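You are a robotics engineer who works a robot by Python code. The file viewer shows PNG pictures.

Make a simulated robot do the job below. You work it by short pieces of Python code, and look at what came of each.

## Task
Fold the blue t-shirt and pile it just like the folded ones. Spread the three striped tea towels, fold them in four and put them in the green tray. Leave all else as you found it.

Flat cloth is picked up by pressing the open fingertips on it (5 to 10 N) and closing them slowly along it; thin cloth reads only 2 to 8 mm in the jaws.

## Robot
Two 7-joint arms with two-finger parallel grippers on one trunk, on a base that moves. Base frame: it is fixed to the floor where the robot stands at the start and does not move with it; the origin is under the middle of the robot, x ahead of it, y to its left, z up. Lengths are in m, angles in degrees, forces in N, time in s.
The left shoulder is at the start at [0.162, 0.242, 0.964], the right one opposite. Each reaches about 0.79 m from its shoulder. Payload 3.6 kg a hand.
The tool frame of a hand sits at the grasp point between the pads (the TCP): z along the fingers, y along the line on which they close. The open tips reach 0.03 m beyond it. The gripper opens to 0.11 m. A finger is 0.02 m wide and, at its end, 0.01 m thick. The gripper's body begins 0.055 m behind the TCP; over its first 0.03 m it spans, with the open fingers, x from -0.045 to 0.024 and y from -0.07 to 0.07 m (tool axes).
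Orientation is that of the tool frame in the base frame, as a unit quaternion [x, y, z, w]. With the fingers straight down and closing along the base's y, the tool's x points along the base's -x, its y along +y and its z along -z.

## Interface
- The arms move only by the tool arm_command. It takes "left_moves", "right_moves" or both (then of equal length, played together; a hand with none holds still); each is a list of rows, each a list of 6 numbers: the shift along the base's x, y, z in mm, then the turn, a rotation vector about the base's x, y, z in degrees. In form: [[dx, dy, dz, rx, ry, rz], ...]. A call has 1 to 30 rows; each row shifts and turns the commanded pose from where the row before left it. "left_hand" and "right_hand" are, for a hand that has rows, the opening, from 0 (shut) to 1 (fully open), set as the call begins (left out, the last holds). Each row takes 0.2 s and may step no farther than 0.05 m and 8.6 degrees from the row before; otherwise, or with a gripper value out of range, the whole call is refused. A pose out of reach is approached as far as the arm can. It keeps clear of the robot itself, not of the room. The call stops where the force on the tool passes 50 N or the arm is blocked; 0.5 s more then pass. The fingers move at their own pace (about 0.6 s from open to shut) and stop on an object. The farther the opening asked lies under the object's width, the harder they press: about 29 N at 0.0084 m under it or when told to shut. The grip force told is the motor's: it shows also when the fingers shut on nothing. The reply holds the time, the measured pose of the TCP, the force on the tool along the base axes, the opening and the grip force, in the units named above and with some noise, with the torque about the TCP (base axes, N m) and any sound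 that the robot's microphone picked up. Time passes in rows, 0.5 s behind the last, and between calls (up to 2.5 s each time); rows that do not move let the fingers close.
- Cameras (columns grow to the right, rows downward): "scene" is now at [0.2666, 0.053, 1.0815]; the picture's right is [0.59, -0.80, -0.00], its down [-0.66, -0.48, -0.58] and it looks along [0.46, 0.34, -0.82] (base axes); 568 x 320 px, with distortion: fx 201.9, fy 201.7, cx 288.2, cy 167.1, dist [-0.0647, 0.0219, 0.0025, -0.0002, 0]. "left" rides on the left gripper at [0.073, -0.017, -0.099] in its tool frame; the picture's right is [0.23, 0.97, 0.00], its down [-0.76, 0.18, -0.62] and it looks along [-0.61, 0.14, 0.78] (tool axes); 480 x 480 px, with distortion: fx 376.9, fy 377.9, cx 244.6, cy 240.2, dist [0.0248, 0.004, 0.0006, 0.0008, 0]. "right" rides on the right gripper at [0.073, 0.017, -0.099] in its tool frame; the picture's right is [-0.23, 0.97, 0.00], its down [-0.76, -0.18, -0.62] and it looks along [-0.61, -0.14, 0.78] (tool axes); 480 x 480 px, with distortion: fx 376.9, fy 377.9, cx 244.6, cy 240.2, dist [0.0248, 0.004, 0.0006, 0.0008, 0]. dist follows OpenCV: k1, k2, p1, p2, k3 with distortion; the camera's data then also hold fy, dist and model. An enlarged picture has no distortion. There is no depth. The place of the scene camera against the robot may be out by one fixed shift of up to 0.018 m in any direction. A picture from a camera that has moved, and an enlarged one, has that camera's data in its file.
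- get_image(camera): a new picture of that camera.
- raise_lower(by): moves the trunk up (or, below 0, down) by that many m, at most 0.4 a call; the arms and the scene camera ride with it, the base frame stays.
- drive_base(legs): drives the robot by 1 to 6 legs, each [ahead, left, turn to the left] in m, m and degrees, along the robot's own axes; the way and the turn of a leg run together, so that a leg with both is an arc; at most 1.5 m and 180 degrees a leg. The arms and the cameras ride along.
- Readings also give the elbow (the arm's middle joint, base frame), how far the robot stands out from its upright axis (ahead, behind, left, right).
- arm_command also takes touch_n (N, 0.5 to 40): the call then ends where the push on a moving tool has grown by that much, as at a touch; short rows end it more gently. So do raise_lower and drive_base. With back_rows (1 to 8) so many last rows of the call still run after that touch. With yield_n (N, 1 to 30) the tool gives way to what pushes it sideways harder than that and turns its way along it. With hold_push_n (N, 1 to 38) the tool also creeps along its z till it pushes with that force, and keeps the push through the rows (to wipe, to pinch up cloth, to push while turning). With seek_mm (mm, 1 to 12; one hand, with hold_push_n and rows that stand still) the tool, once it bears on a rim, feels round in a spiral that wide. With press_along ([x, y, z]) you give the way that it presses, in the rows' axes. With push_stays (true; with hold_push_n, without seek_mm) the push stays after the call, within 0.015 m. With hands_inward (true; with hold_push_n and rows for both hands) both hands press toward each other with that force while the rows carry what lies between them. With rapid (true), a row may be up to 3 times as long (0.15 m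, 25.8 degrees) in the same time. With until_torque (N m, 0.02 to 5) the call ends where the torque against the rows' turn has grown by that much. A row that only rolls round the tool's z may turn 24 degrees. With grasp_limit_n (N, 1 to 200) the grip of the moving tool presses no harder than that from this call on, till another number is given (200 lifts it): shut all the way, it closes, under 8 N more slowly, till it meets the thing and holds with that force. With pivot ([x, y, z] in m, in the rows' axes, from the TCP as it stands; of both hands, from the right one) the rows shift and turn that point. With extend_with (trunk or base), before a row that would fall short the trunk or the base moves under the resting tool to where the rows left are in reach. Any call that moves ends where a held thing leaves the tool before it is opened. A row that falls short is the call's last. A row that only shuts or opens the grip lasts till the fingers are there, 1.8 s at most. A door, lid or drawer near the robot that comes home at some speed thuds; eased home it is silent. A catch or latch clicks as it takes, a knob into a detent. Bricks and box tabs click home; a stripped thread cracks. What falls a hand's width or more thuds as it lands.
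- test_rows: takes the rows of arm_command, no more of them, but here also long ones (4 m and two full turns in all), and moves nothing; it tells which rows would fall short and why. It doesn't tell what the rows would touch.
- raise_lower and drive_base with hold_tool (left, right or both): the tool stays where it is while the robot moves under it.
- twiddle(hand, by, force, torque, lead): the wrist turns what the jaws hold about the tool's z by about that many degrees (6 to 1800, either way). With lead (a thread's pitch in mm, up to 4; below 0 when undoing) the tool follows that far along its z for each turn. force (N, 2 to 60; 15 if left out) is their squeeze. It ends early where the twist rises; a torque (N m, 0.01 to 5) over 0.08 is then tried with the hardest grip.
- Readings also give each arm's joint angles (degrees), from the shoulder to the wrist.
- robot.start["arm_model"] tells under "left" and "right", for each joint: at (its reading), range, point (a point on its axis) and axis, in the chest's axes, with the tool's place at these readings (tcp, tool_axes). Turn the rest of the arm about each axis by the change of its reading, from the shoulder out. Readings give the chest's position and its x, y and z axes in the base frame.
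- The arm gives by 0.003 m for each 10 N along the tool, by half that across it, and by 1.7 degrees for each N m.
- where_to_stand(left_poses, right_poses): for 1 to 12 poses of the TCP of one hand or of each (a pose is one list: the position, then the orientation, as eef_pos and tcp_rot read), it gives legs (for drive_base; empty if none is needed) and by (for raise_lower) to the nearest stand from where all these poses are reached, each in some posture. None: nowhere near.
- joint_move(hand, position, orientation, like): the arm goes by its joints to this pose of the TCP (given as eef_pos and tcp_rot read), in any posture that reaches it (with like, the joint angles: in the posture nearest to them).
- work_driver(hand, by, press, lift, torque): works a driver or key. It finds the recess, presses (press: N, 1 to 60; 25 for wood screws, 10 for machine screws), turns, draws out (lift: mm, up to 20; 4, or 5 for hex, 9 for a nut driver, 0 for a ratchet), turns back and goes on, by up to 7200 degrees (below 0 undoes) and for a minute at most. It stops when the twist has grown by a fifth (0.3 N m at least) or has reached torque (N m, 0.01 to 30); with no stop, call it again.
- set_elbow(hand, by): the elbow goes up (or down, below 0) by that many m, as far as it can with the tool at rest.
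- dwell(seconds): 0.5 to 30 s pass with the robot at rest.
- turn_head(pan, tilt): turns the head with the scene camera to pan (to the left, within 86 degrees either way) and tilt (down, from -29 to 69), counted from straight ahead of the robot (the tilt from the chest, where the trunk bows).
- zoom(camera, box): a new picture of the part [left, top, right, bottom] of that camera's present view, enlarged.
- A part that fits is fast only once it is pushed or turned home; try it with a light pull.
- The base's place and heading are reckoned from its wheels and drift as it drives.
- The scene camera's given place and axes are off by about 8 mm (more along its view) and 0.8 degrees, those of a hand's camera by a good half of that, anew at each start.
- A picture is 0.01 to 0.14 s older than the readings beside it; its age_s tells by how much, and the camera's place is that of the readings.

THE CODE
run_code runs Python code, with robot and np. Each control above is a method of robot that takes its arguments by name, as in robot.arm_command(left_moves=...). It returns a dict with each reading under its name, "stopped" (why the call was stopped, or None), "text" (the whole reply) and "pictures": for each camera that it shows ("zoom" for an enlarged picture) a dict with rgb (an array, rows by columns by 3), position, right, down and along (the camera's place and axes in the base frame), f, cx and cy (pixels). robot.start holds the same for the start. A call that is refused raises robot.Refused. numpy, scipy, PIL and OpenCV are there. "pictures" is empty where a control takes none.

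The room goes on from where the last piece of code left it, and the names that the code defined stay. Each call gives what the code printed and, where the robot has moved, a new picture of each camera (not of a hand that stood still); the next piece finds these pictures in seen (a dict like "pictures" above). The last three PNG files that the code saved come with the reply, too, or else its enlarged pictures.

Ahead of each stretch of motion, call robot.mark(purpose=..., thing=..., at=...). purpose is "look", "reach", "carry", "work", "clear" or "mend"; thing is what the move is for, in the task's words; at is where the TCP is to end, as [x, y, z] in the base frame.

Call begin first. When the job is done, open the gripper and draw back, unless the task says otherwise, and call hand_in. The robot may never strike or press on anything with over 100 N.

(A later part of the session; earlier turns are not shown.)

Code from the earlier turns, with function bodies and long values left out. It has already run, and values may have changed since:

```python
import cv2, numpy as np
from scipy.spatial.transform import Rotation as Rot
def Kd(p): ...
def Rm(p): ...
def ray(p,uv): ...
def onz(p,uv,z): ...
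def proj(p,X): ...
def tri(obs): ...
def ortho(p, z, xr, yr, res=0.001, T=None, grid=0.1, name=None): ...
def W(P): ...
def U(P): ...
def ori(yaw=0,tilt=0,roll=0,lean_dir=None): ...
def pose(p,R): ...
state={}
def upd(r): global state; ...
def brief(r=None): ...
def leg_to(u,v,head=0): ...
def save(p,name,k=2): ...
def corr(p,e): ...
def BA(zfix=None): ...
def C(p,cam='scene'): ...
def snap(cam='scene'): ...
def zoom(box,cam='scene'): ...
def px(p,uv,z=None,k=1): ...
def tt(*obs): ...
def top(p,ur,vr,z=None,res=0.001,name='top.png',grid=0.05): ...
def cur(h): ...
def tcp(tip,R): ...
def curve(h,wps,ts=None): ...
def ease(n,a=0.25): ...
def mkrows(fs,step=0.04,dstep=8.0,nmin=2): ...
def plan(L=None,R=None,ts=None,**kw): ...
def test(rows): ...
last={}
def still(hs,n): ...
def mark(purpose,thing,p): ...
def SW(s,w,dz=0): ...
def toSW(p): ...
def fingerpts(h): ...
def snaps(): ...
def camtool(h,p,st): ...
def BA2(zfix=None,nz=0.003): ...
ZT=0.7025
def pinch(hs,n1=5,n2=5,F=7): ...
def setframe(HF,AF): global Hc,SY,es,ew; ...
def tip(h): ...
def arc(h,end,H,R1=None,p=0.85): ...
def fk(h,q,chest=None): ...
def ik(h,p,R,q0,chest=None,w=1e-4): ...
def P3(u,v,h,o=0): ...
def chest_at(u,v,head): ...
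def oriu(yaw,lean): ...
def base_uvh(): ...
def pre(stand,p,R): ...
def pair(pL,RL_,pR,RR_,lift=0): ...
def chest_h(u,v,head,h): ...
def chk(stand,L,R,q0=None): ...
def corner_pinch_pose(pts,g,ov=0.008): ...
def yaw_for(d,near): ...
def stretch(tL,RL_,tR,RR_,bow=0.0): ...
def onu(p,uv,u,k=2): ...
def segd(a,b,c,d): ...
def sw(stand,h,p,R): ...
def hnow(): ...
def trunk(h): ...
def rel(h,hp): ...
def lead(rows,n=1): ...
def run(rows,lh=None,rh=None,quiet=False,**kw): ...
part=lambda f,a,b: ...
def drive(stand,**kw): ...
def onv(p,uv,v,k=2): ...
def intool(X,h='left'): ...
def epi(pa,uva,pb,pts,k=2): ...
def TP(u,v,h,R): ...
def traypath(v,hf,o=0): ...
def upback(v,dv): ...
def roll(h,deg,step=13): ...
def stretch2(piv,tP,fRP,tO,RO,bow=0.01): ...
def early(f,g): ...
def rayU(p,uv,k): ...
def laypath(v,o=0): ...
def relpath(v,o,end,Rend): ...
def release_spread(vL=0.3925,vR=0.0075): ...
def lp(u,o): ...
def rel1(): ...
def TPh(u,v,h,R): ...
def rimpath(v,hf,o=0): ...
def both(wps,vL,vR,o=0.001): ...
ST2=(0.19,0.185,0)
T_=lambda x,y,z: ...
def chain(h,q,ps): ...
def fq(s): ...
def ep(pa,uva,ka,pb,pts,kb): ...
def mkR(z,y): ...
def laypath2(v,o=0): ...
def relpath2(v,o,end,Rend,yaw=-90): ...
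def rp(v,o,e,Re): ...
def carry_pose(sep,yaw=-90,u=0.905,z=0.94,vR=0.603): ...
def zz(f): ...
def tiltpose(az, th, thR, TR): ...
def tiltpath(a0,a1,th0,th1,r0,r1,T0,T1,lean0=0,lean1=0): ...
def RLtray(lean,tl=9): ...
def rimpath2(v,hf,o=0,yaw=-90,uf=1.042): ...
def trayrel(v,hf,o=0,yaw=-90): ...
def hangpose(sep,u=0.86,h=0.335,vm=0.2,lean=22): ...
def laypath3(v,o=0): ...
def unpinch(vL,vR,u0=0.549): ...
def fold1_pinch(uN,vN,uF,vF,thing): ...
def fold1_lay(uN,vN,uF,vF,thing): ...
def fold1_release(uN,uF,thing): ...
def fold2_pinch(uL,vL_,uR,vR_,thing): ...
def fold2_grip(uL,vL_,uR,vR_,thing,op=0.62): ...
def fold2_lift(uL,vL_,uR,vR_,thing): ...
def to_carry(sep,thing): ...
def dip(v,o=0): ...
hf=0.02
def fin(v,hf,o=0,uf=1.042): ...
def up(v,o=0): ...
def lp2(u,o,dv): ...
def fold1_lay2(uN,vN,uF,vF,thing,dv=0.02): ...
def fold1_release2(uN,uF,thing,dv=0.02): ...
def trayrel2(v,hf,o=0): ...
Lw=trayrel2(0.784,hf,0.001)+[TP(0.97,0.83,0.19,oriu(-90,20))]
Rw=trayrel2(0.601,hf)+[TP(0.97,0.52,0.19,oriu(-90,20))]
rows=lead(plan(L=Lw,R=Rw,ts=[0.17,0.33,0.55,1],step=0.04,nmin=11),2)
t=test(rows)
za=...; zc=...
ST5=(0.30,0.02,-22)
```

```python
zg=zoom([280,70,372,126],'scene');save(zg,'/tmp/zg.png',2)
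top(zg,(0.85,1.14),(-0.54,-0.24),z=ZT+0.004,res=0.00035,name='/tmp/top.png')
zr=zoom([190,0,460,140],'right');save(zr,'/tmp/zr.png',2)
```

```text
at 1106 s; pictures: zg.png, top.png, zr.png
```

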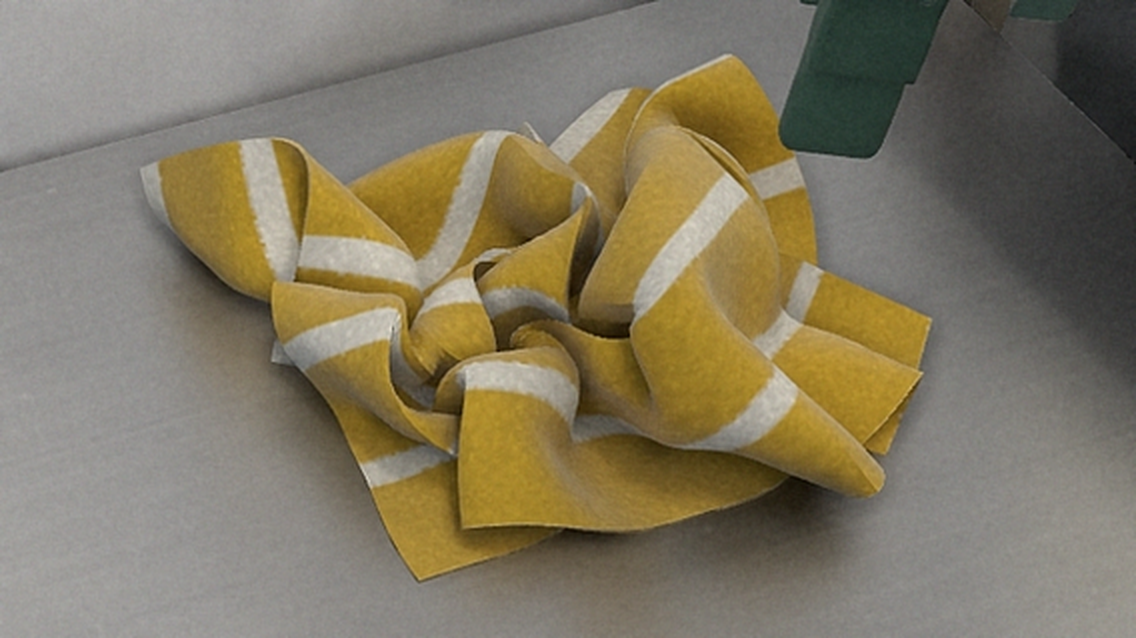

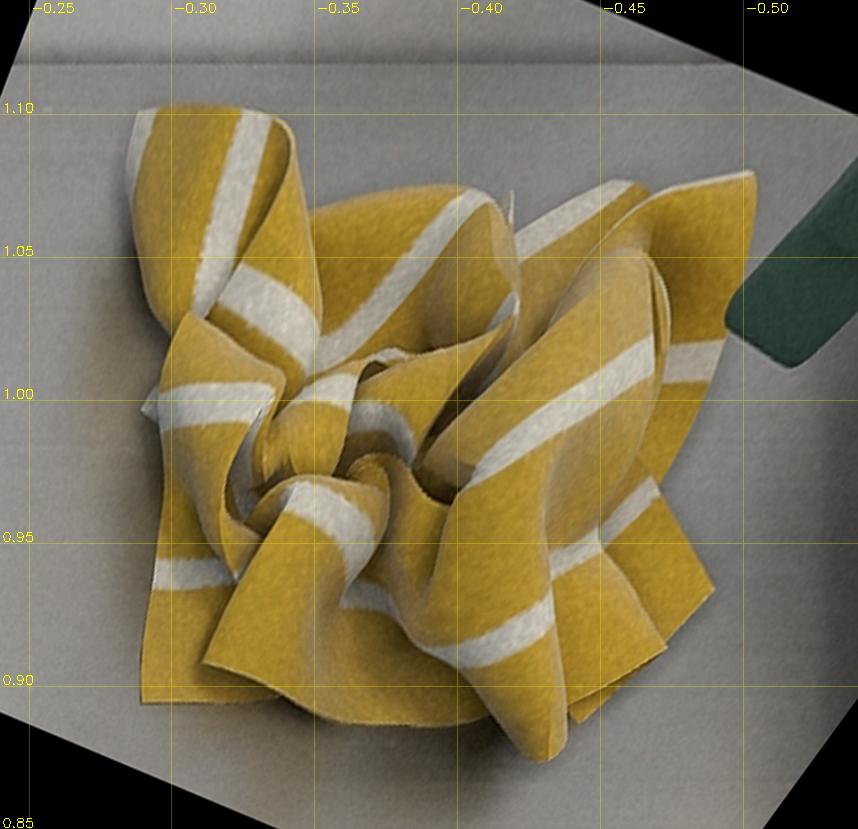

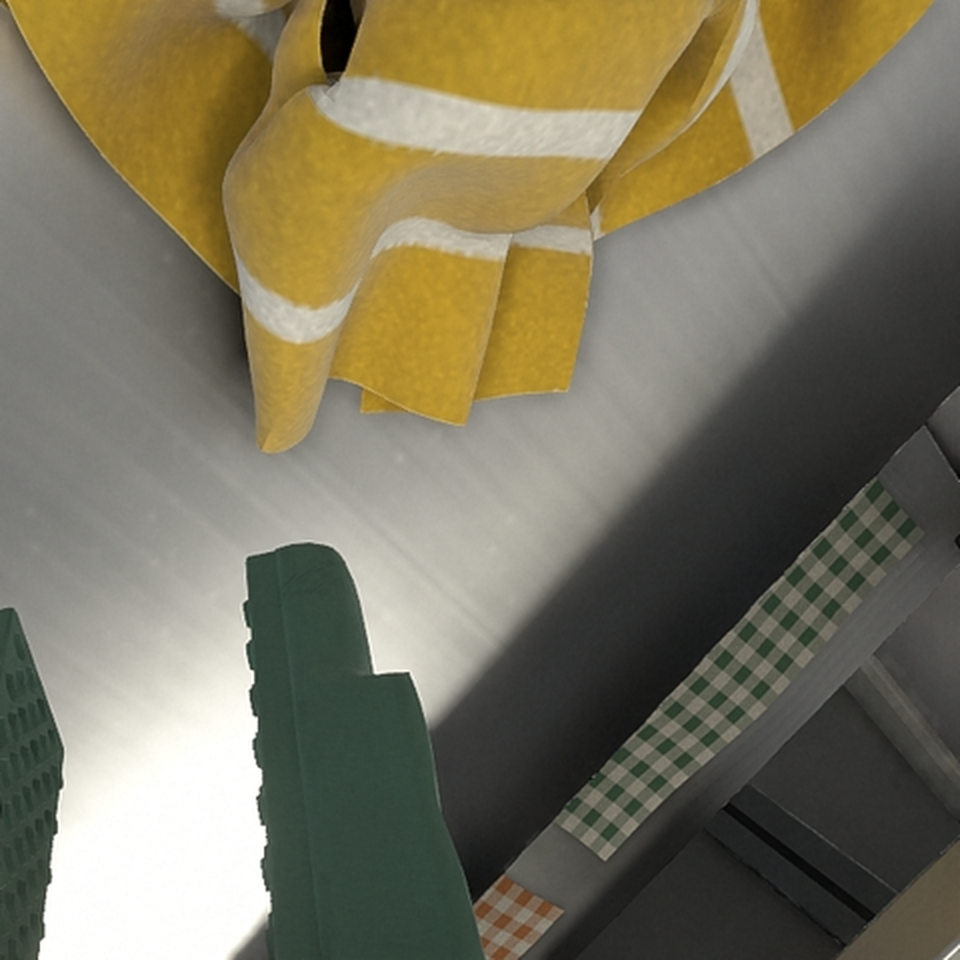

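```python
def Rlean(az,lean):
    ax=np.array([np.sin(np.radians(az)),-np.cos(np.radians(az)),0])
    return Rot.from_rotvec(W(ax)*np.radians(lean))*ori(az-90)
RLy=Rlean(-30,26);RRy=Rlean(-5,26)
print(U(RLy.apply([0,0,1])),U(RRy.apply([0,0,1])))
Lw=[TP(0.92,-0.20,0.11,Rlean(-31,23)),TP(0.885,-0.272,0.025,RLy)]
Rw=[TP(0.88,-0.44,0.13,Rlean(-17,23)),TP(0.932,-0.49,0.035,RRy)]
rows=plan(L=Lw,R=Rw,ts=[0.55,1],step=0.04)
t=test(rows)
chain('left',state['left_joint angles'],Lw+[TP(0.91,-0.295,0.003,RLy)]);chain('right',state['right_joint angles'],Rw+[TP(0.945,-0.479,0.003,RRy)])
if 'short' not in t:
    mark('reach','yellow tea towel',Lw[-1][0])
    run(rows,lh=0,rh=0);snaps()
    top(last['left'],(0.85,1.0),(-0.38,-0.24),z=ZT+0.003,res=0.00025,name='/tmp/tl.png',grid=0.02)
    top(last['right'],(0.86,1.0),(-0.54,-0.40),z=ZT+0.003,res=0.00025,name='/tmp/tr.png',grid=0.02)
```

```text
[ 0.3796 -0.2192 -0.8988] [ 0.4367 -0.0382 -0.8988]
10 rows: every row is in reach
[ 0.91 -0.19  0.84] [  96.   12.  -82.   76. -149.   96.  117.] err 0.0000 el [0.8  0.13 1.  ]
[ 0.87 -0.27  0.75] [  87.   -2.  -85.   60. -157.   85.  125.] err 0.0000 el [0.75 0.06 0.96]
[ 0.9  -0.29  0.73] [  86.  -12.  -81.   39. -154.   75.  118.] err 0.0000 el [0.72 0.02 0.95]
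[ 0.87 -0.44  0.86] [ 111.   31. -102.   71. -118.   74.  -73.] err 0.0000 el [ 0.52 -0.47  1.07]
[ 0.92 -0.49  0.76] [  95.   16.  -91.   29. -105.   61. -113.] err 0.0000 el [ 0.56 -0.4   0.99]
[ 0.93 -0.48  0.73] [  92.    6.  -88.   11. -101.   58. -122.] err 0.0063 el [ 0.59 -0.35  0.98]
t 1109.3 stopped=None
 l tcp [ 0.873  -0.265   0.7547] tip [ 0.8844 -0.2717  0.7278] z [ 0.38 -0.22 -0.9 ] y [ 0.78 -0.45  0.44] F [ 0.6 -0.3 -0.3] gap 0.0000 gf 22.8
    q [93.4, -2.1, -95.8, 61.0, -144.8, 78.3, 132.5] elbow [0.76  0.058 0.985]
 r tcp [ 0.9181 -0.4896  0.7645] tip [ 0.9311 -0.4908  0.7375] z [ 0.43 -0.04 -0.9 ] y [ 0.9  -0.08  0.44] F [ 0.3  0.6 -0.1] gap 0.0005 gf 0.0
    q [95.6, 16.6, -94.0, 29.6, -102.8, 60.5, -111.9] elbow [ 0.563 -0.406  0.998]
 base uv [0.2926 0.0362] head -23.0 trunk [-0.175, 0.588] chest [ 0.386 -0.002  1.062]
at 1109 s; pictures: scene, right, left, tl.png, tr.png
```

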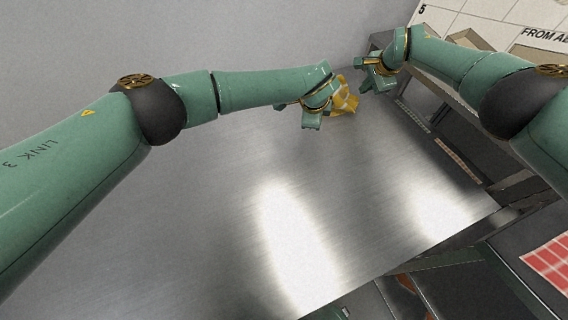

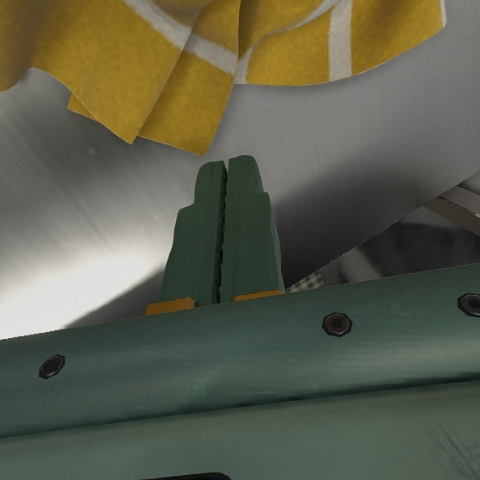

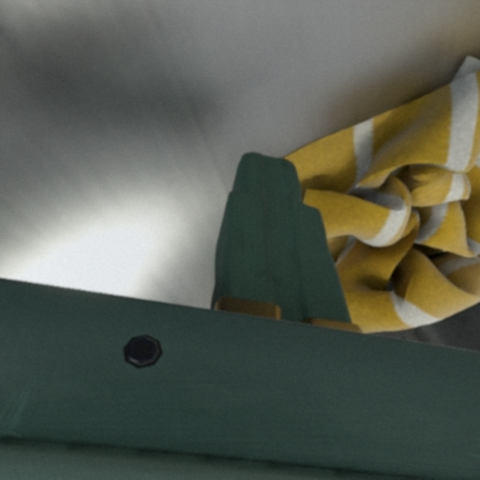

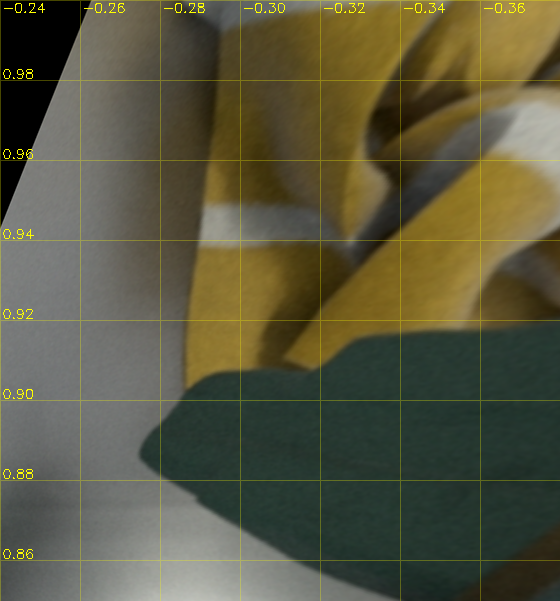

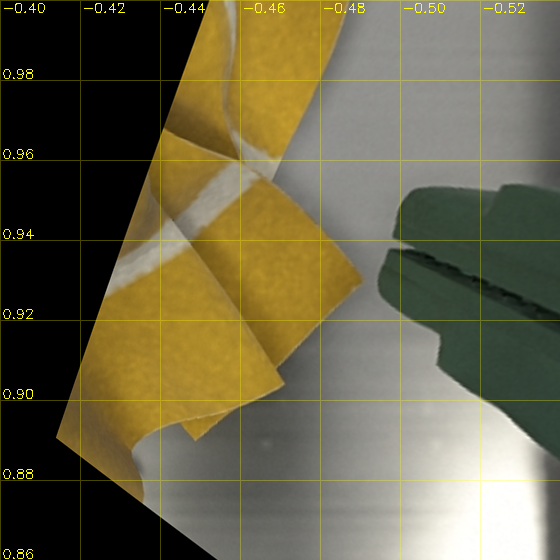

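```python
RRy=Rlean(-8,31)
Lw=[TP(0.903,-0.286,0.011,RLy),TP(0.913,-0.294,0.006,RLy)]
Rw=[TP(0.934,-0.482,0.018,Rlean(-7,29)),TP(0.938,-0.4785,0.007,RRy)]
rows=plan(L=Lw,R=Rw,ts=[0.6,1],step=0.015)
t=test(rows)
if 'short' not in t:
    run(rows,quiet=True)
    run(still(['left','right'],4),hold_push_n=4,press_along=[0,0,-1]);snaps()
```

```text
4 rows: every row is in reach
t 1111.5 stopped=None
 l tcp [ 0.9018 -0.2875  0.7334] tip [ 0.9133 -0.2941  0.7065] z [ 0.38 -0.22 -0.9 ] y [ 0.78 -0.45  0.44] F [1.5 0.  4.6] gap 0.0000 gf 22.5
    q [89.8, -12.0, -93.0, 37.4, -140.5, 70.5, 122.4] elbow [0.724 0.016 0.971]
 r tcp [ 0.9222 -0.4759  0.7332] tip [ 0.9376 -0.4779  0.7076] z [ 0.51 -0.07 -0.85] y [ 0.85 -0.12  0.52] F [0.6 0.  4.8] gap 0.0000 gf 0.1
    q [91.6, 18.7, -94.0, 36.6, -106.8, 49.4, -98.3] elbow [ 0.551 -0.413  0.978]
 base uv [0.2926 0.0362] head -23.0 trunk [-0.175, 0.588] chest [ 0.385 -0.002  1.062]
at 1112 s; pictures: scene, right, left
```

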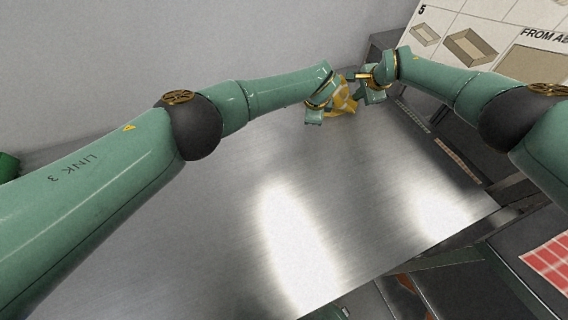

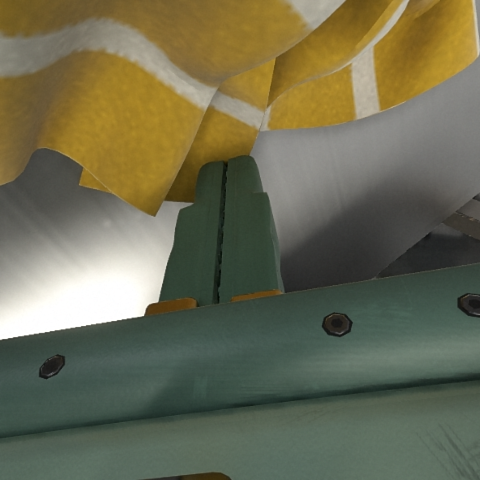

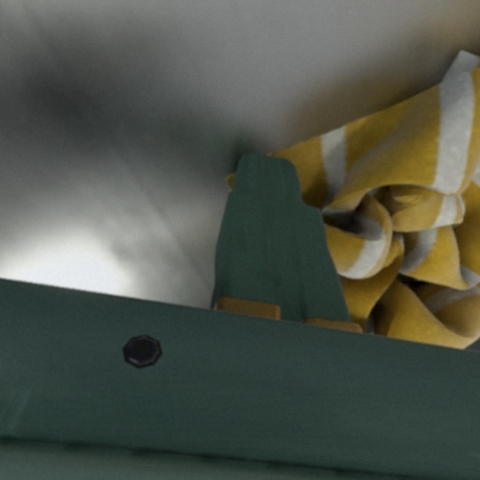

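```python
zl=tip('left')[2]-ZT;zr_=tip('right')[2]-ZT
Lw=[TP(0.86,-0.255,zl,Rlean(-28,26)),TP(0.715,-0.205,zl,Rlean(-22,26))]
Rw=[TP(0.885,-0.512,zr_,Rlean(-15,31)),TP(0.735,-0.505,zr_,Rlean(-28,31))]
rows=plan(L=Lw,R=Rw,ts=[0.3,1],step=0.024)
t=test(rows)
if 'short' not in t:
    mark('work','yellow tea towel',Lw[-1][0])
    run(rows,hold_push_n=4,press_along=[0,0,-1]);snaps()
    save(last['scene'],'/tmp/s.png',2)
```

```text
12 rows: every row is in reach
t 1114.4 stopped=None
 l tcp [ 0.7029 -0.2012  0.7335] tip [ 0.7151 -0.2062  0.7065] z [ 0.41 -0.17 -0.9 ] y [ 0.83 -0.34  0.44] F [ 1.6 -0.6  5.7] gap 0.0000 gf 22.2
    q [92.2, 0.9, -105.1, 99.7, -164.0, 102.2, 165.4] elbow [0.765 0.074 0.973]
 r tcp [ 0.722  -0.4976  0.7333] tip [ 0.7358 -0.5049  0.7077] z [ 0.46 -0.24 -0.85] y [ 0.75 -0.4   0.52] F [1.1 0.7 5. ] gap 0.0000 gf 0.1
    q [93.9, 57.8, -103.6, 101.6, -149.9, 60.8, -38.2] elbow [ 0.381 -0.533  1.009]
 base uv [0.2926 0.0362] head -23.0 trunk [-0.175, 0.588] chest [ 0.385 -0.002  1.062]
at 1114 s; pictures: scene, right, left, s.png
```

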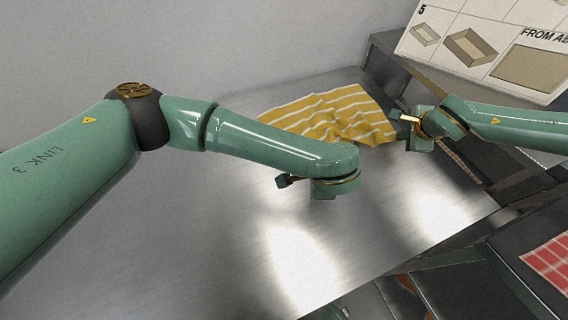

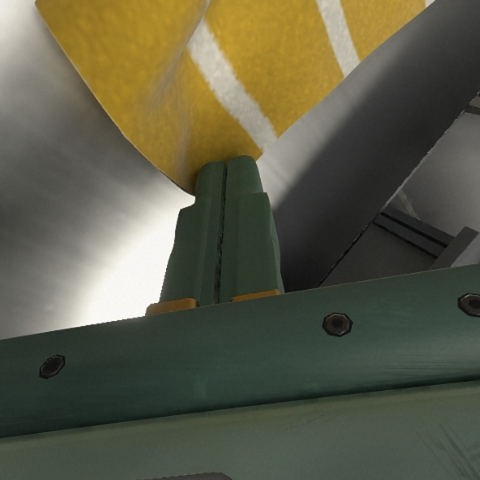

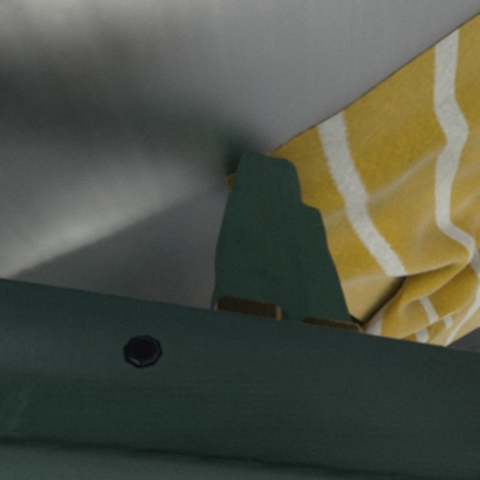

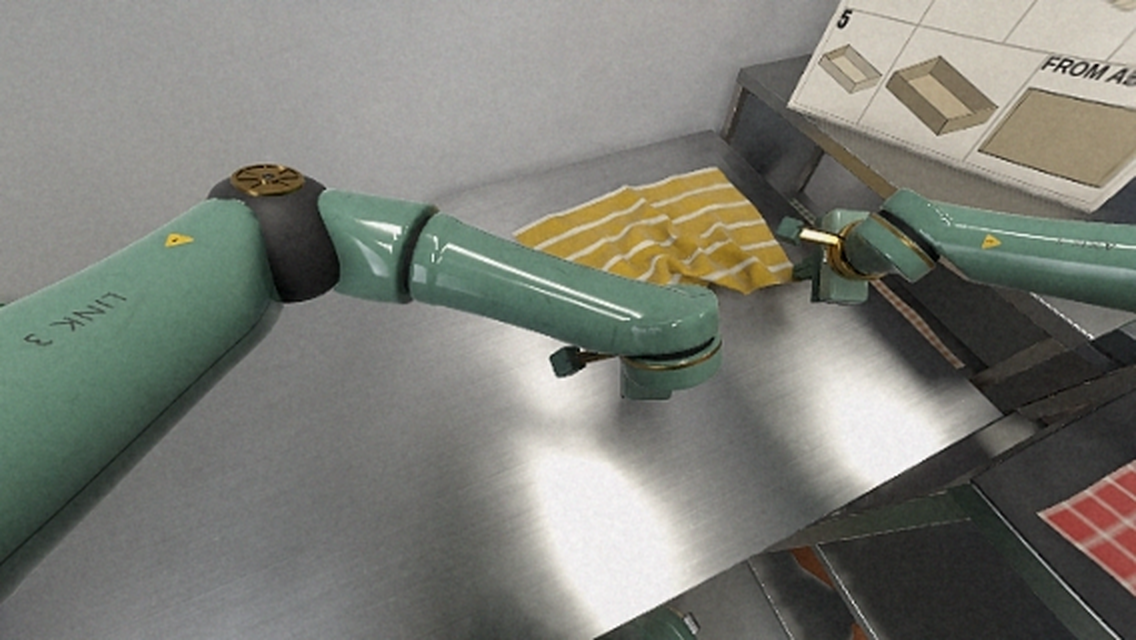

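```python
brief()
```

```text
t 1114.4 stopped=None
 l tcp [ 0.7029 -0.2012  0.7335] tip [ 0.7151 -0.2062  0.7065] z [ 0.41 -0.17 -0.9 ] y [ 0.83 -0.34  0.44] F [ 1.6 -0.6  5.7] gap 0.0000 gf 22.2
    q [92.2, 0.9, -105.1, 99.7, -164.0, 102.2, 165.4] elbow [0.765 0.074 0.973]
 r tcp [ 0.722  -0.4976  0.7333] tip [ 0.7358 -0.5049  0.7077] z [ 0.46 -0.24 -0.85] y [ 0.75 -0.4   0.52] F [1.1 0.7 5. ] gap 0.0000 gf 0.1
    q [93.9, 57.8, -103.6, 101.6, -149.9, 60.8, -38.2] elbow [ 0.381 -0.533  1.009]
 base uv [0.2926 0.0362] head -23.0 trunk [-0.175, 0.588] chest [ 0.385 -0.002  1.062]
at 1114 s; pictures: none, as the robot has not moved
```

```python
snaps()
save(last['scene'],'/tmp/s.png',2)
save(last['left'],'/tmp/l.png',1.5)
save(last['right'],'/tmp/r.png',1.5)
```

```text
at 1114 s; pictures: s.png, l.png, r.png
```

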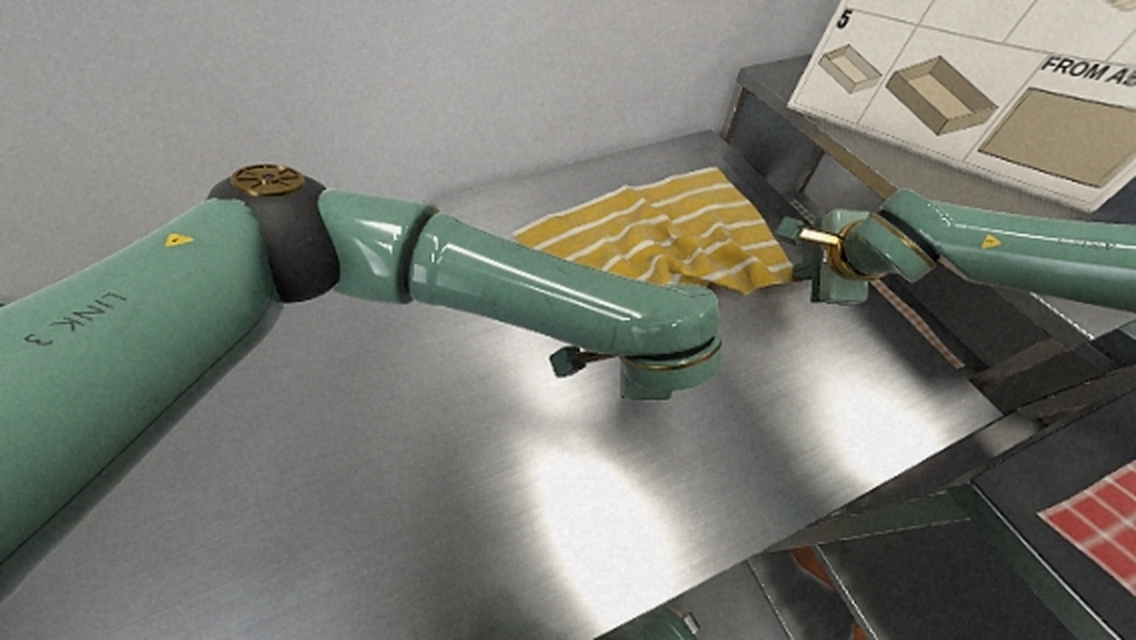

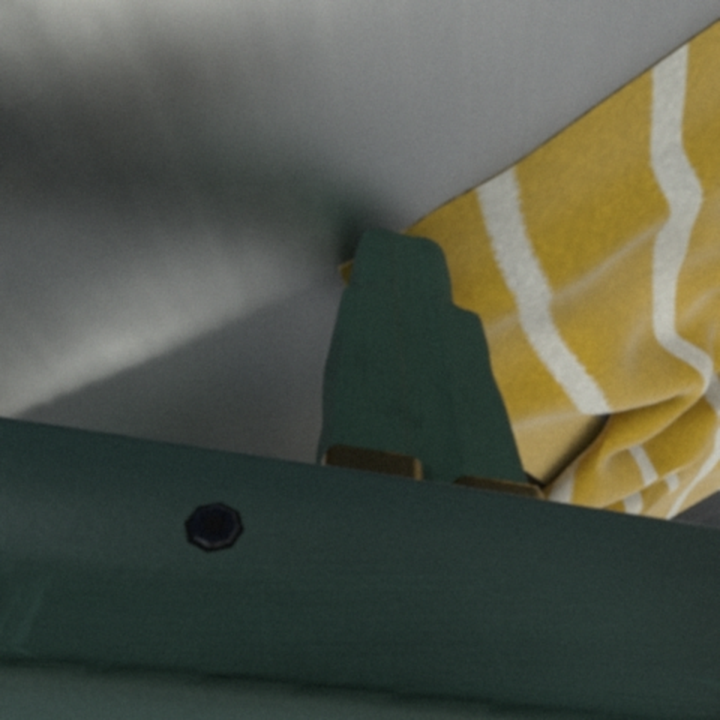

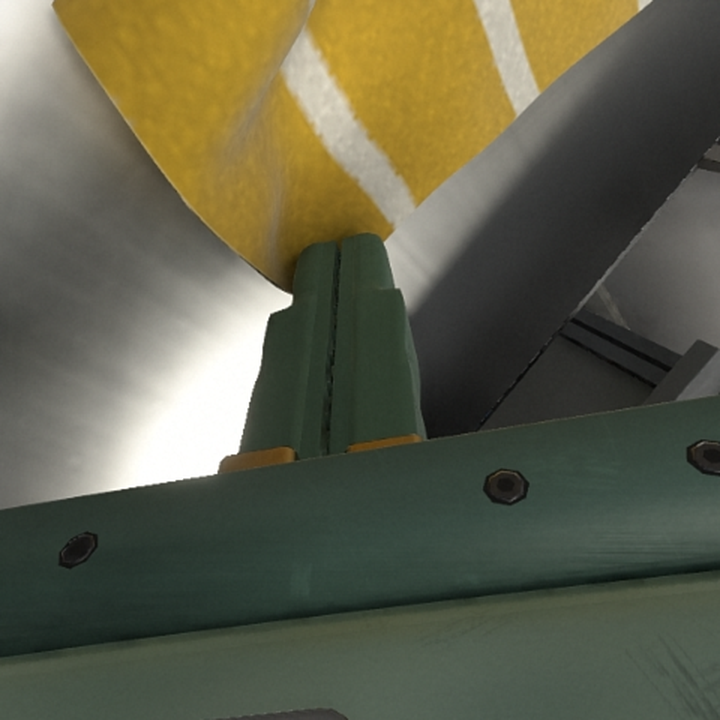

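```python
top(last['left'],(0.66,0.82),(-0.30,-0.14),z=ZT+0.003,res=0.00025,grid=0.02,name='/tmp/tl.png')
top(last['right'],(0.66,0.84),(-0.58,-0.40),z=ZT+0.003,res=0.00025,grid=0.02,name='/tmp/tr.png')
z2=zoom([245,70,425,170],'scene')
top(z2,(0.62,1.1),(-0.62,-0.05),res=0.0007,name='/tmp/top.png')
```

```text
at 1114 s; pictures: tl.png, tr.png, top.png
```

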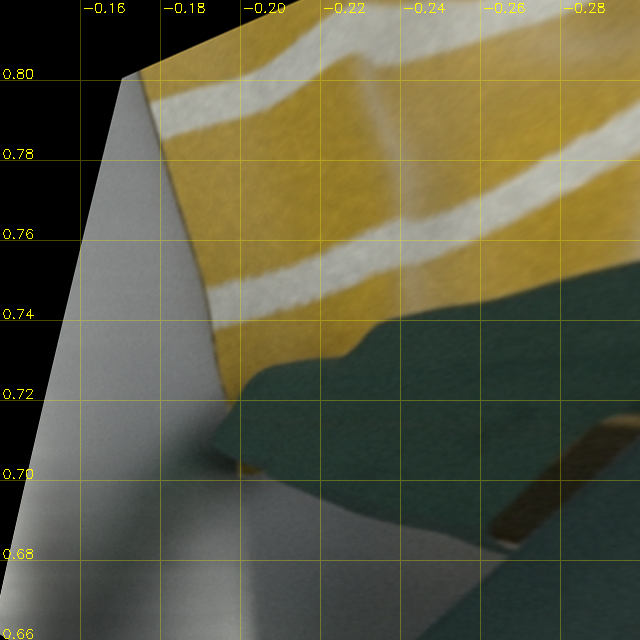

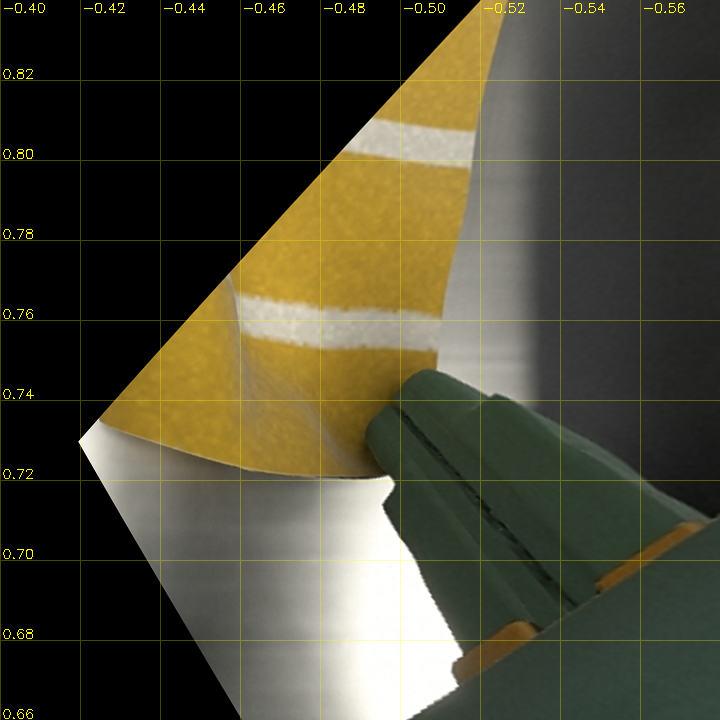

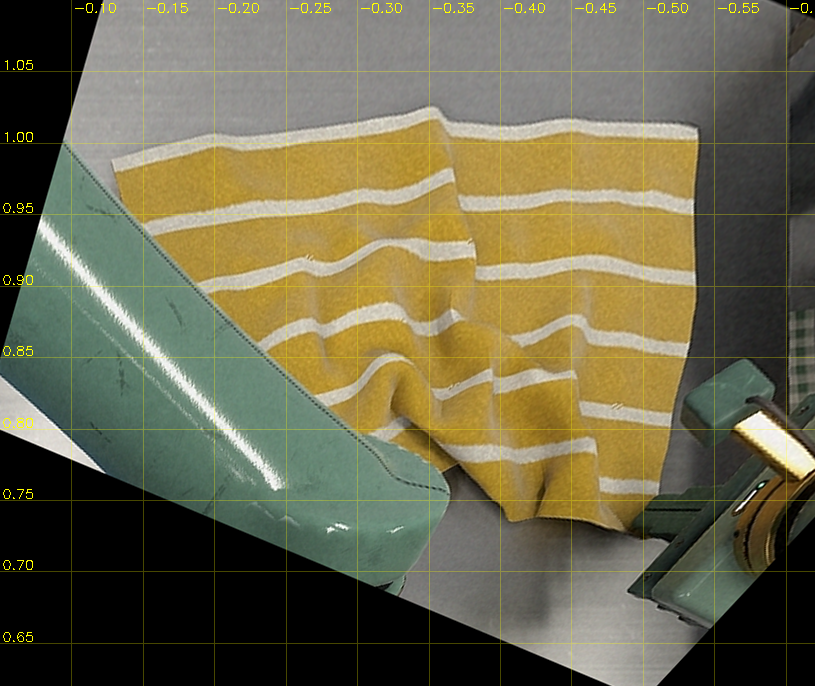

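```python
for yaw in(-77,-85,-90,-100):
    print(yaw)
    chain('left',state['left_joint angles'],[(P3(0.725,-0.207,0.035),oriu(yaw,5)),(P3(0.732,-0.205,0.0),oriu(yaw,0))])
for yaw in(-96,):
    chain('right',state['right_joint angles'],[(P3(0.745,-0.5,0.035),oriu(yaw,5)),(P3(0.751,-0.497,0.0),oriu(yaw,0))])
(pl,Rl),(pr,Rr)=hangpose(0.378);print(pl,pr,Rl.apply([0,0,1]))
chain('left',state['left_joint angles'],[(P3(0.732,-0.205,0.0),oriu(-85,0)),(pl,Rl)])
chain('right',state['right_joint angles'],[(P3(0.751,-0.497,0.0),oriu(-96,0)),(pr,Rr)])
```

```text
-77
[ 0.72 -0.21  0.77] [  88.    1.  -87.   85. -150.  113.  172.] err 0.0000 el [0.76 0.08 0.96]
[ 0.73 -0.2   0.73] [  83.    2.  -85.   80. -148.  109.  168.] err 0.0000 el [0.76 0.08 0.94]
-85
[ 0.72 -0.21  0.77] [  90.    1.  -89.   85. -146.  110.  166.] err 0.0000 el [0.77 0.08 0.97]
[ 0.73 -0.2   0.73] [  86.    2.  -88.   80. -144.  106.  162.] err 0.0000 el [0.76 0.08 0.95]
-90
[ 0.72 -0.21  0.77] [  91.    1.  -90.   85. -145.  109.  162.] err 0.0000 el [0.77 0.08 0.97]
[ 0.73 -0.2   0.73] [  86.    2.  -89.   80. -143.  105.  158.] err 0.0000 el [0.76 0.08 0.95]
-100
[ 0.72 -0.21  0.77] [  92.    1.  -92.   85. -143.  107.  153.] err 0.0000 el [0.77 0.08 0.98]
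[ 0.73 -0.2   0.73] [  87.    2.  -91.   80. -141.  103.  149.] err 0.0000 el [0.76 0.08 0.96]
[ 0.74 -0.5   0.77] [ 101.   45. -100.   76. -115.   84. -100.] err 0.0000 el [ 0.45 -0.51  1.03]
[ 0.75 -0.5   0.73] [  98.   39. -101.   67. -114.   85. -104.] err 0.0000 el [ 0.48 -0.49  1.01]
[ 0.9787 -0.0334  1.0653] [ 0.831  -0.3813  1.0653] [ 0.3715 -0.0482 -0.9272]
[ 0.73 -0.2   0.73] [  86.    2.  -88.   80. -144.  105.  163.] err 0.0000 el [0.76 0.08 0.95]
[ 0.98 -0.03  1.07] [ 125.   32.  -85.   77. -131.  113.   98.] err 0.0000 el [0.8  0.24 1.15]
[ 0.75 -0.5   0.73] [  97.   39. -100.   67. -115.   86. -104.] err 0.0000 el [ 0.47 -0.49  1.01]
[ 0.83 -0.38  1.07] [ 130.   29.  -93.   76. -122.  107.  -76.] err 0.0000 el [ 0.5  -0.45  1.17]
at 1114 s; pictures: none, as the robot has not moved
```

```python
tl=tip('left');tr=tip('right')
Lw=[(tcp(tl+[0,0,0.014],cur('left')[1]),cur('left')[1]),(P3(0.733,-0.205,0.04),oriu(-83,0))]
Rw=[(tcp(tr+[0,0,0.014],cur('right')[1]),cur('right')[1]),(P3(0.751,-0.498,0.04),oriu(-96,0))]
rows=plan(L=Lw,R=Rw,ts=[0.25,1.0],step=0.03,dstep=8)
t=test(rows)
if 'short' not in t:
    mark('reach','yellow striped tea towel',P3(0.734,-0.205,0))
    run(rows);snaps()
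    top(last['left'],(0.66,0.82),(-0.30,-0.14),z=ZT+0.003,res=0.00025,grid=0.02,name='/tmp/tl.png')
    top(last['right'],(0.66,0.84),(-0.58,-0.40),z=ZT+0.003,res=0.00025,grid=0.02,name='/tmp/tr.png')
```

```text
8 rows: every row is in reach
t 1116.5 stopped=None
 l tcp [ 0.7332 -0.2045  0.7701] tip [ 0.7331 -0.2044  0.7401] z [-0.01  0.   -1.  ] y [ 0.99  0.13 -0.  ] F [ 0.2  0.2 -0.4] gap 0.0000 gf 22.9
    q [89.4, 2.7, -86.5, 82.6, -142.4, 110.2, 163.8] elbow [0.767 0.083 0.967]
 r tcp [ 0.7505 -0.4982  0.7703] tip [ 0.7502 -0.4983  0.7403] z [-0.01 -0.   -1.  ] y [ 0.99 -0.11 -0.01] F [ 0.3  0.7 -0.2] gap 0.0005 gf 0.1
    q [105.9, 39.9, -108.6, 69.8, -108.9, 86.5, -103.1] elbow [ 0.475 -0.497  1.046]
 base uv [0.2926 0.0362] head -23.0 trunk [-0.175, 0.588] chest [ 0.386 -0.002  1.062]
at 1116 s; pictures: scene, right, left, tl.png, tr.png
```

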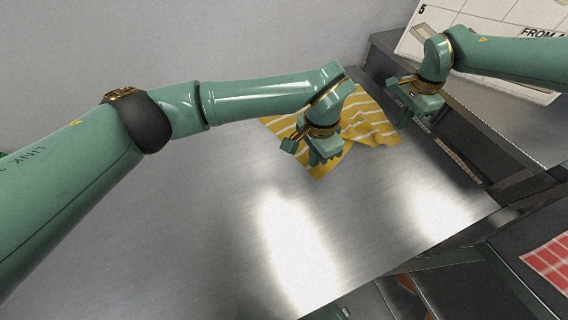

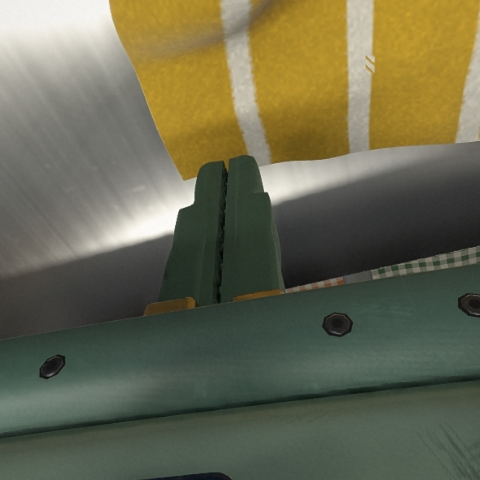

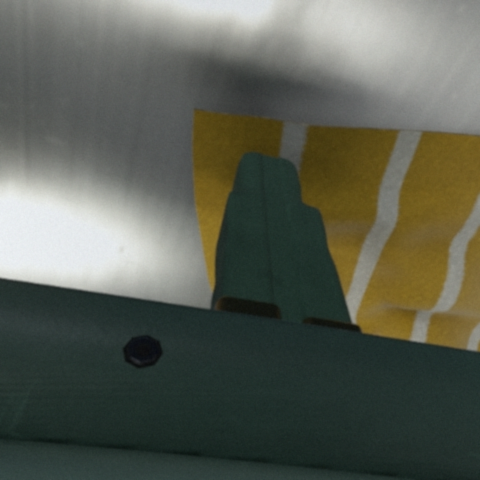

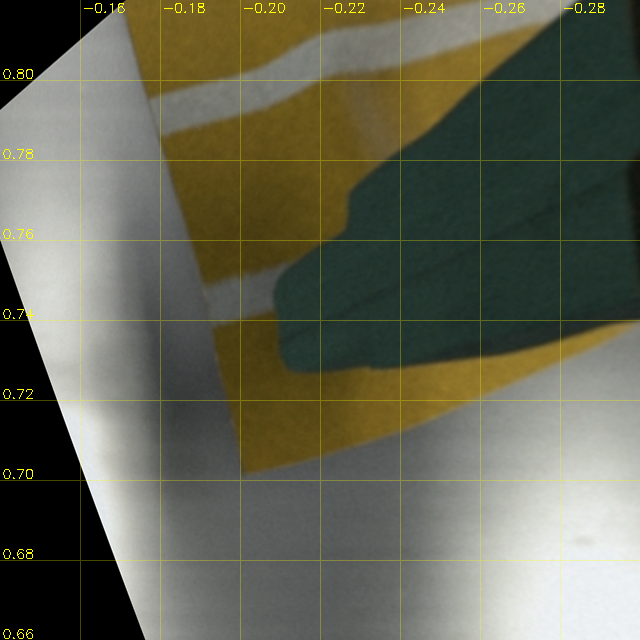

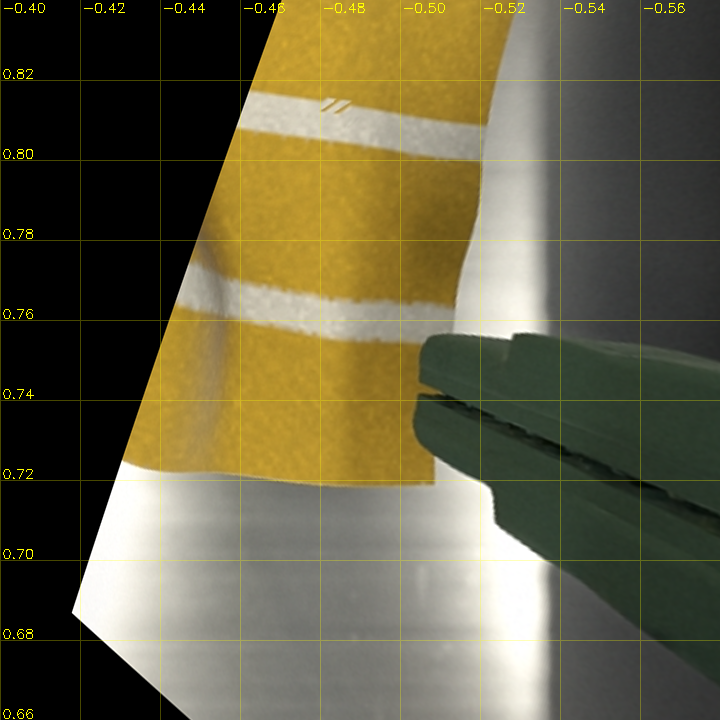

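```python
Lw=[(P3(0.7344,-0.2057,0.003,0.001),oriu(-82,0))];Rw=[(P3(0.751,-0.4998,0.003),oriu(-96,0))]
rows=plan(L=Lw,R=Rw,step=0.015,nmin=4)
t=test(rows)
if 'short' not in t:
    mark('reach','yellow striped tea towel',Lw[-1][0])
    run(rows,lh=0.44,rh=0.44,quiet=True)
    pinch(['left','right'],3,5,6);snaps()
```

```text
4 rows: every row is in reach
push [([0.0, 0.7, 5.0], 0.7321), ([0.5, 0.3, 6.3], 0.7319)]
t 1121.3 stopped=None
 l tcp [ 0.7341 -0.206   0.7321] tip [ 0.7342 -0.2061  0.7021] z [ 0. -0. -1.] y [0.99 0.14 0.  ] F [-0.2  1.1  7.7] gap 0.0026 gf 29.1
    q [85.1, 1.9, -87.8, 79.3, -144.8, 105.9, 164.8] elbow [0.759 0.082 0.945]
 r tcp [ 0.7512 -0.4992  0.7318] tip [ 0.7513 -0.4993  0.7018] z [ 0. -0. -1.] y [ 0.99 -0.1   0.  ] F [ 0.7 -0.1  4.3] gap 0.0023 gf 29.3
    q [100.9, 38.6, -107.8, 66.5, -108.8, 81.5, -102.6] elbow [ 0.479 -0.492  1.023]
 base uv [0.2926 0.0362] head -23.0 trunk [-0.175, 0.588] chest [ 0.385 -0.002  1.062]
at 1121 s; pictures: scene, right, left
```

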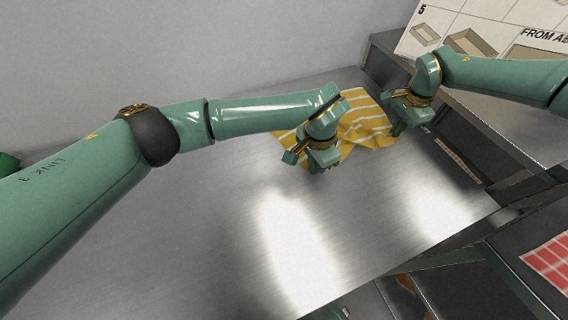

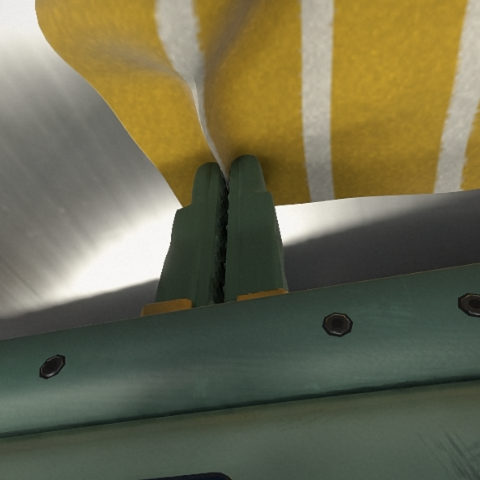

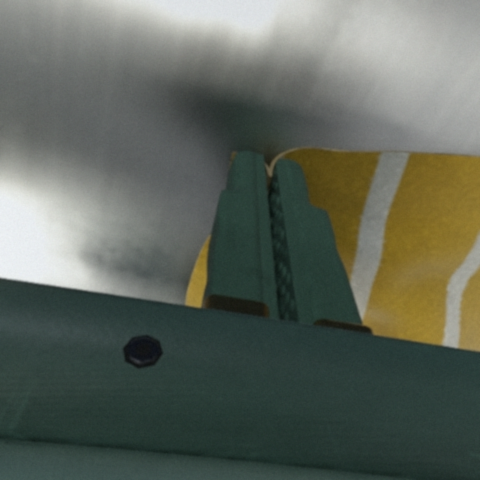

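```python
(pl,Rl),(pr,Rr)=hangpose(0.378)
Lw=[(P3(0.765,-0.185,0.11),oriu(-87,4)),(pl,Rl)];Rw=[(P3(0.762,-0.495,0.11),oriu(-98,4)),(pr,Rr)]
rows=plan(L=Lw,R=Rw,ts=[0.3,1.0],step=0.04)
t=test(rows)
# separation along the way
pL=cur('left')[0].copy();pR=cur('right')[0].copy()
print([round(float(np.linalg.norm((pL:=pL+U(np.array(a[:3])/1000))-(pR:=pR+U(np.array(b[:3])/1000)))),3) for a,b in zip(rows['left_moves'],rows['right_moves'])])
if 'short' not in t:
    mark('work','yellow striped tea towel',pl)
    run(rows);snaps()
```

```text
17 rows: every row is in reach
[0.294, 0.295, 0.298, 0.301, 0.306, 0.312, 0.317, 0.322, 0.327, 0.332, 0.338, 0.345, 0.353, 0.362, 0.369, 0.375, 0.378]
t 1125.3 stopped=None
 l tcp [ 0.979  -0.0327  1.0619] tip [ 0.9894 -0.0369  1.0341] z [ 0.35 -0.14 -0.93] y [ 0.85 -0.36  0.38] F [ 0.4 -0.3 -0.5] gap 0.0026 gf 29.1
    q [125.6, 32.7, -86.7, 78.0, -129.2, 111.6, 98.7] elbow [0.795 0.244 1.15 ]
 r tcp [ 0.8309 -0.3822  1.0631] tip [ 0.8412 -0.3863  1.0352] z [ 0.34 -0.14 -0.93] y [ 0.85 -0.37  0.37] F [ 0.3  0.6 -0.2] gap 0.0023 gf 29.3
    q [133.2, 28.9, -99.3, 76.5, -115.1, 101.5, -74.4] elbow [ 0.497 -0.448  1.183]
 base uv [0.2926 0.0362] head -23.0 trunk [-0.175, 0.588] chest [ 0.386 -0.002  1.062]
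at 1125 s; pictures: scene, right, left
```

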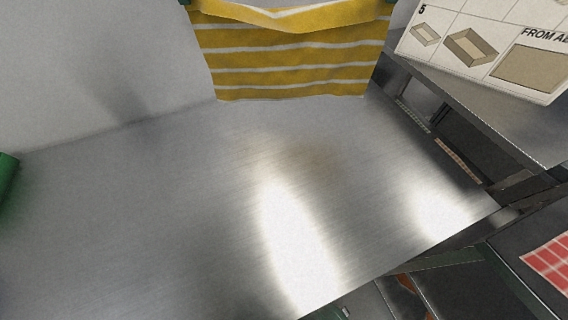

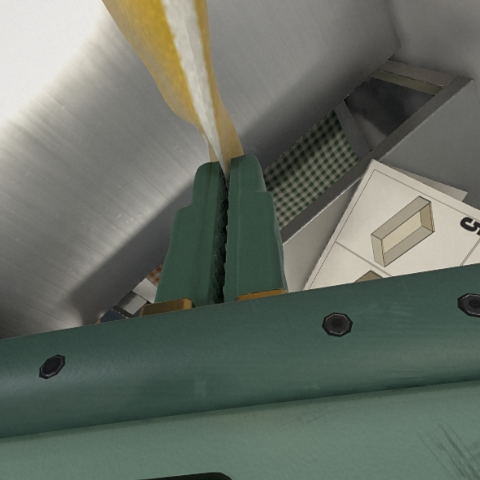

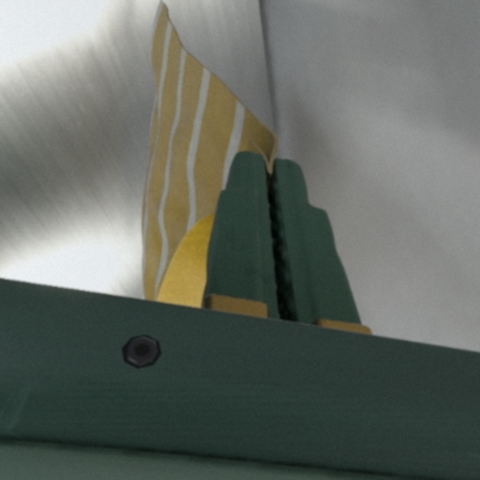

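```python
mark('carry','yellow striped tea towel',tcp((0.86,0.389,ZT+0.335),oriu(-90,22)))
drive(ST2);brief();snaps()
```

```text
drive [ 0.193  0.186 -0.1  ] None
t 1127.3 stopped=None
 l tcp [0.8514 0.3931 1.0621] tip [0.8626 0.3933 1.0343] z [ 0.37  0.01 -0.93] y [ 0.93 -0.    0.38] F [ 0.6  0.3 -0.5] gap 0.0026 gf 28.8
    q [125.6, 32.7, -86.7, 78.0, -129.2, 111.6, 98.6] elbow [0.573 0.574 1.15 ]
 r tcp [0.8527 0.014  1.0627] tip [0.8639 0.0142 1.0349] z [ 0.37  0.01 -0.93] y [ 0.93 -0.    0.37] F [-0.   0.9 -0.3] gap 0.0023 gf 29.4
    q [133.2, 29.0, -99.3, 76.8, -115.4, 101.3, -74.0] elbow [ 0.572 -0.179  1.182]
 base uv [0.1931 0.1863] head -0.1 trunk [-0.176, 0.588] chest [0.294 0.188 1.062]
at 1127 s; pictures: scene, right, left
```

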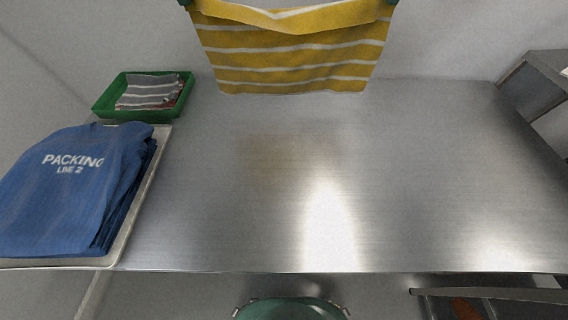

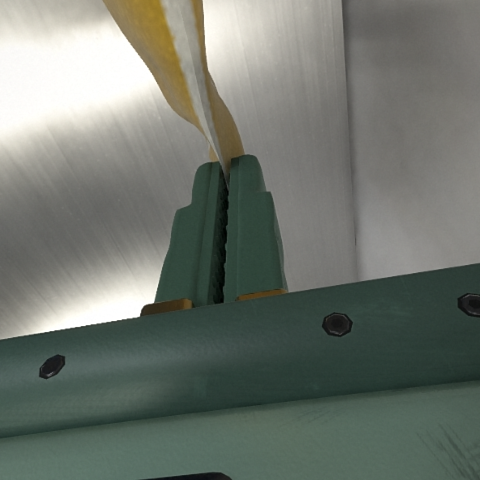

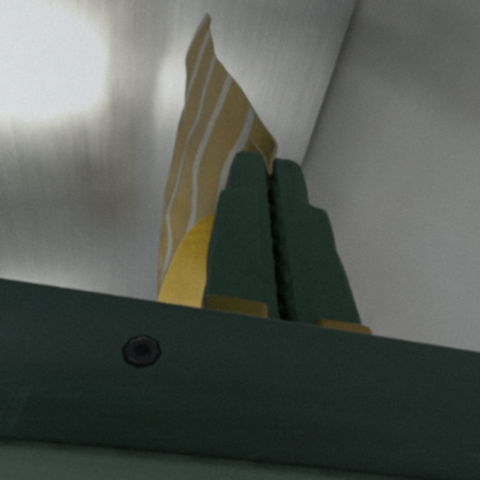

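```python
z=zoom([170,0,410,120],'scene');save(z,'/tmp/z.png',2)
print(z['rgb'].shape)
```

```text
(319, 568, 3)
at 1130 s; pictures: z.png
```

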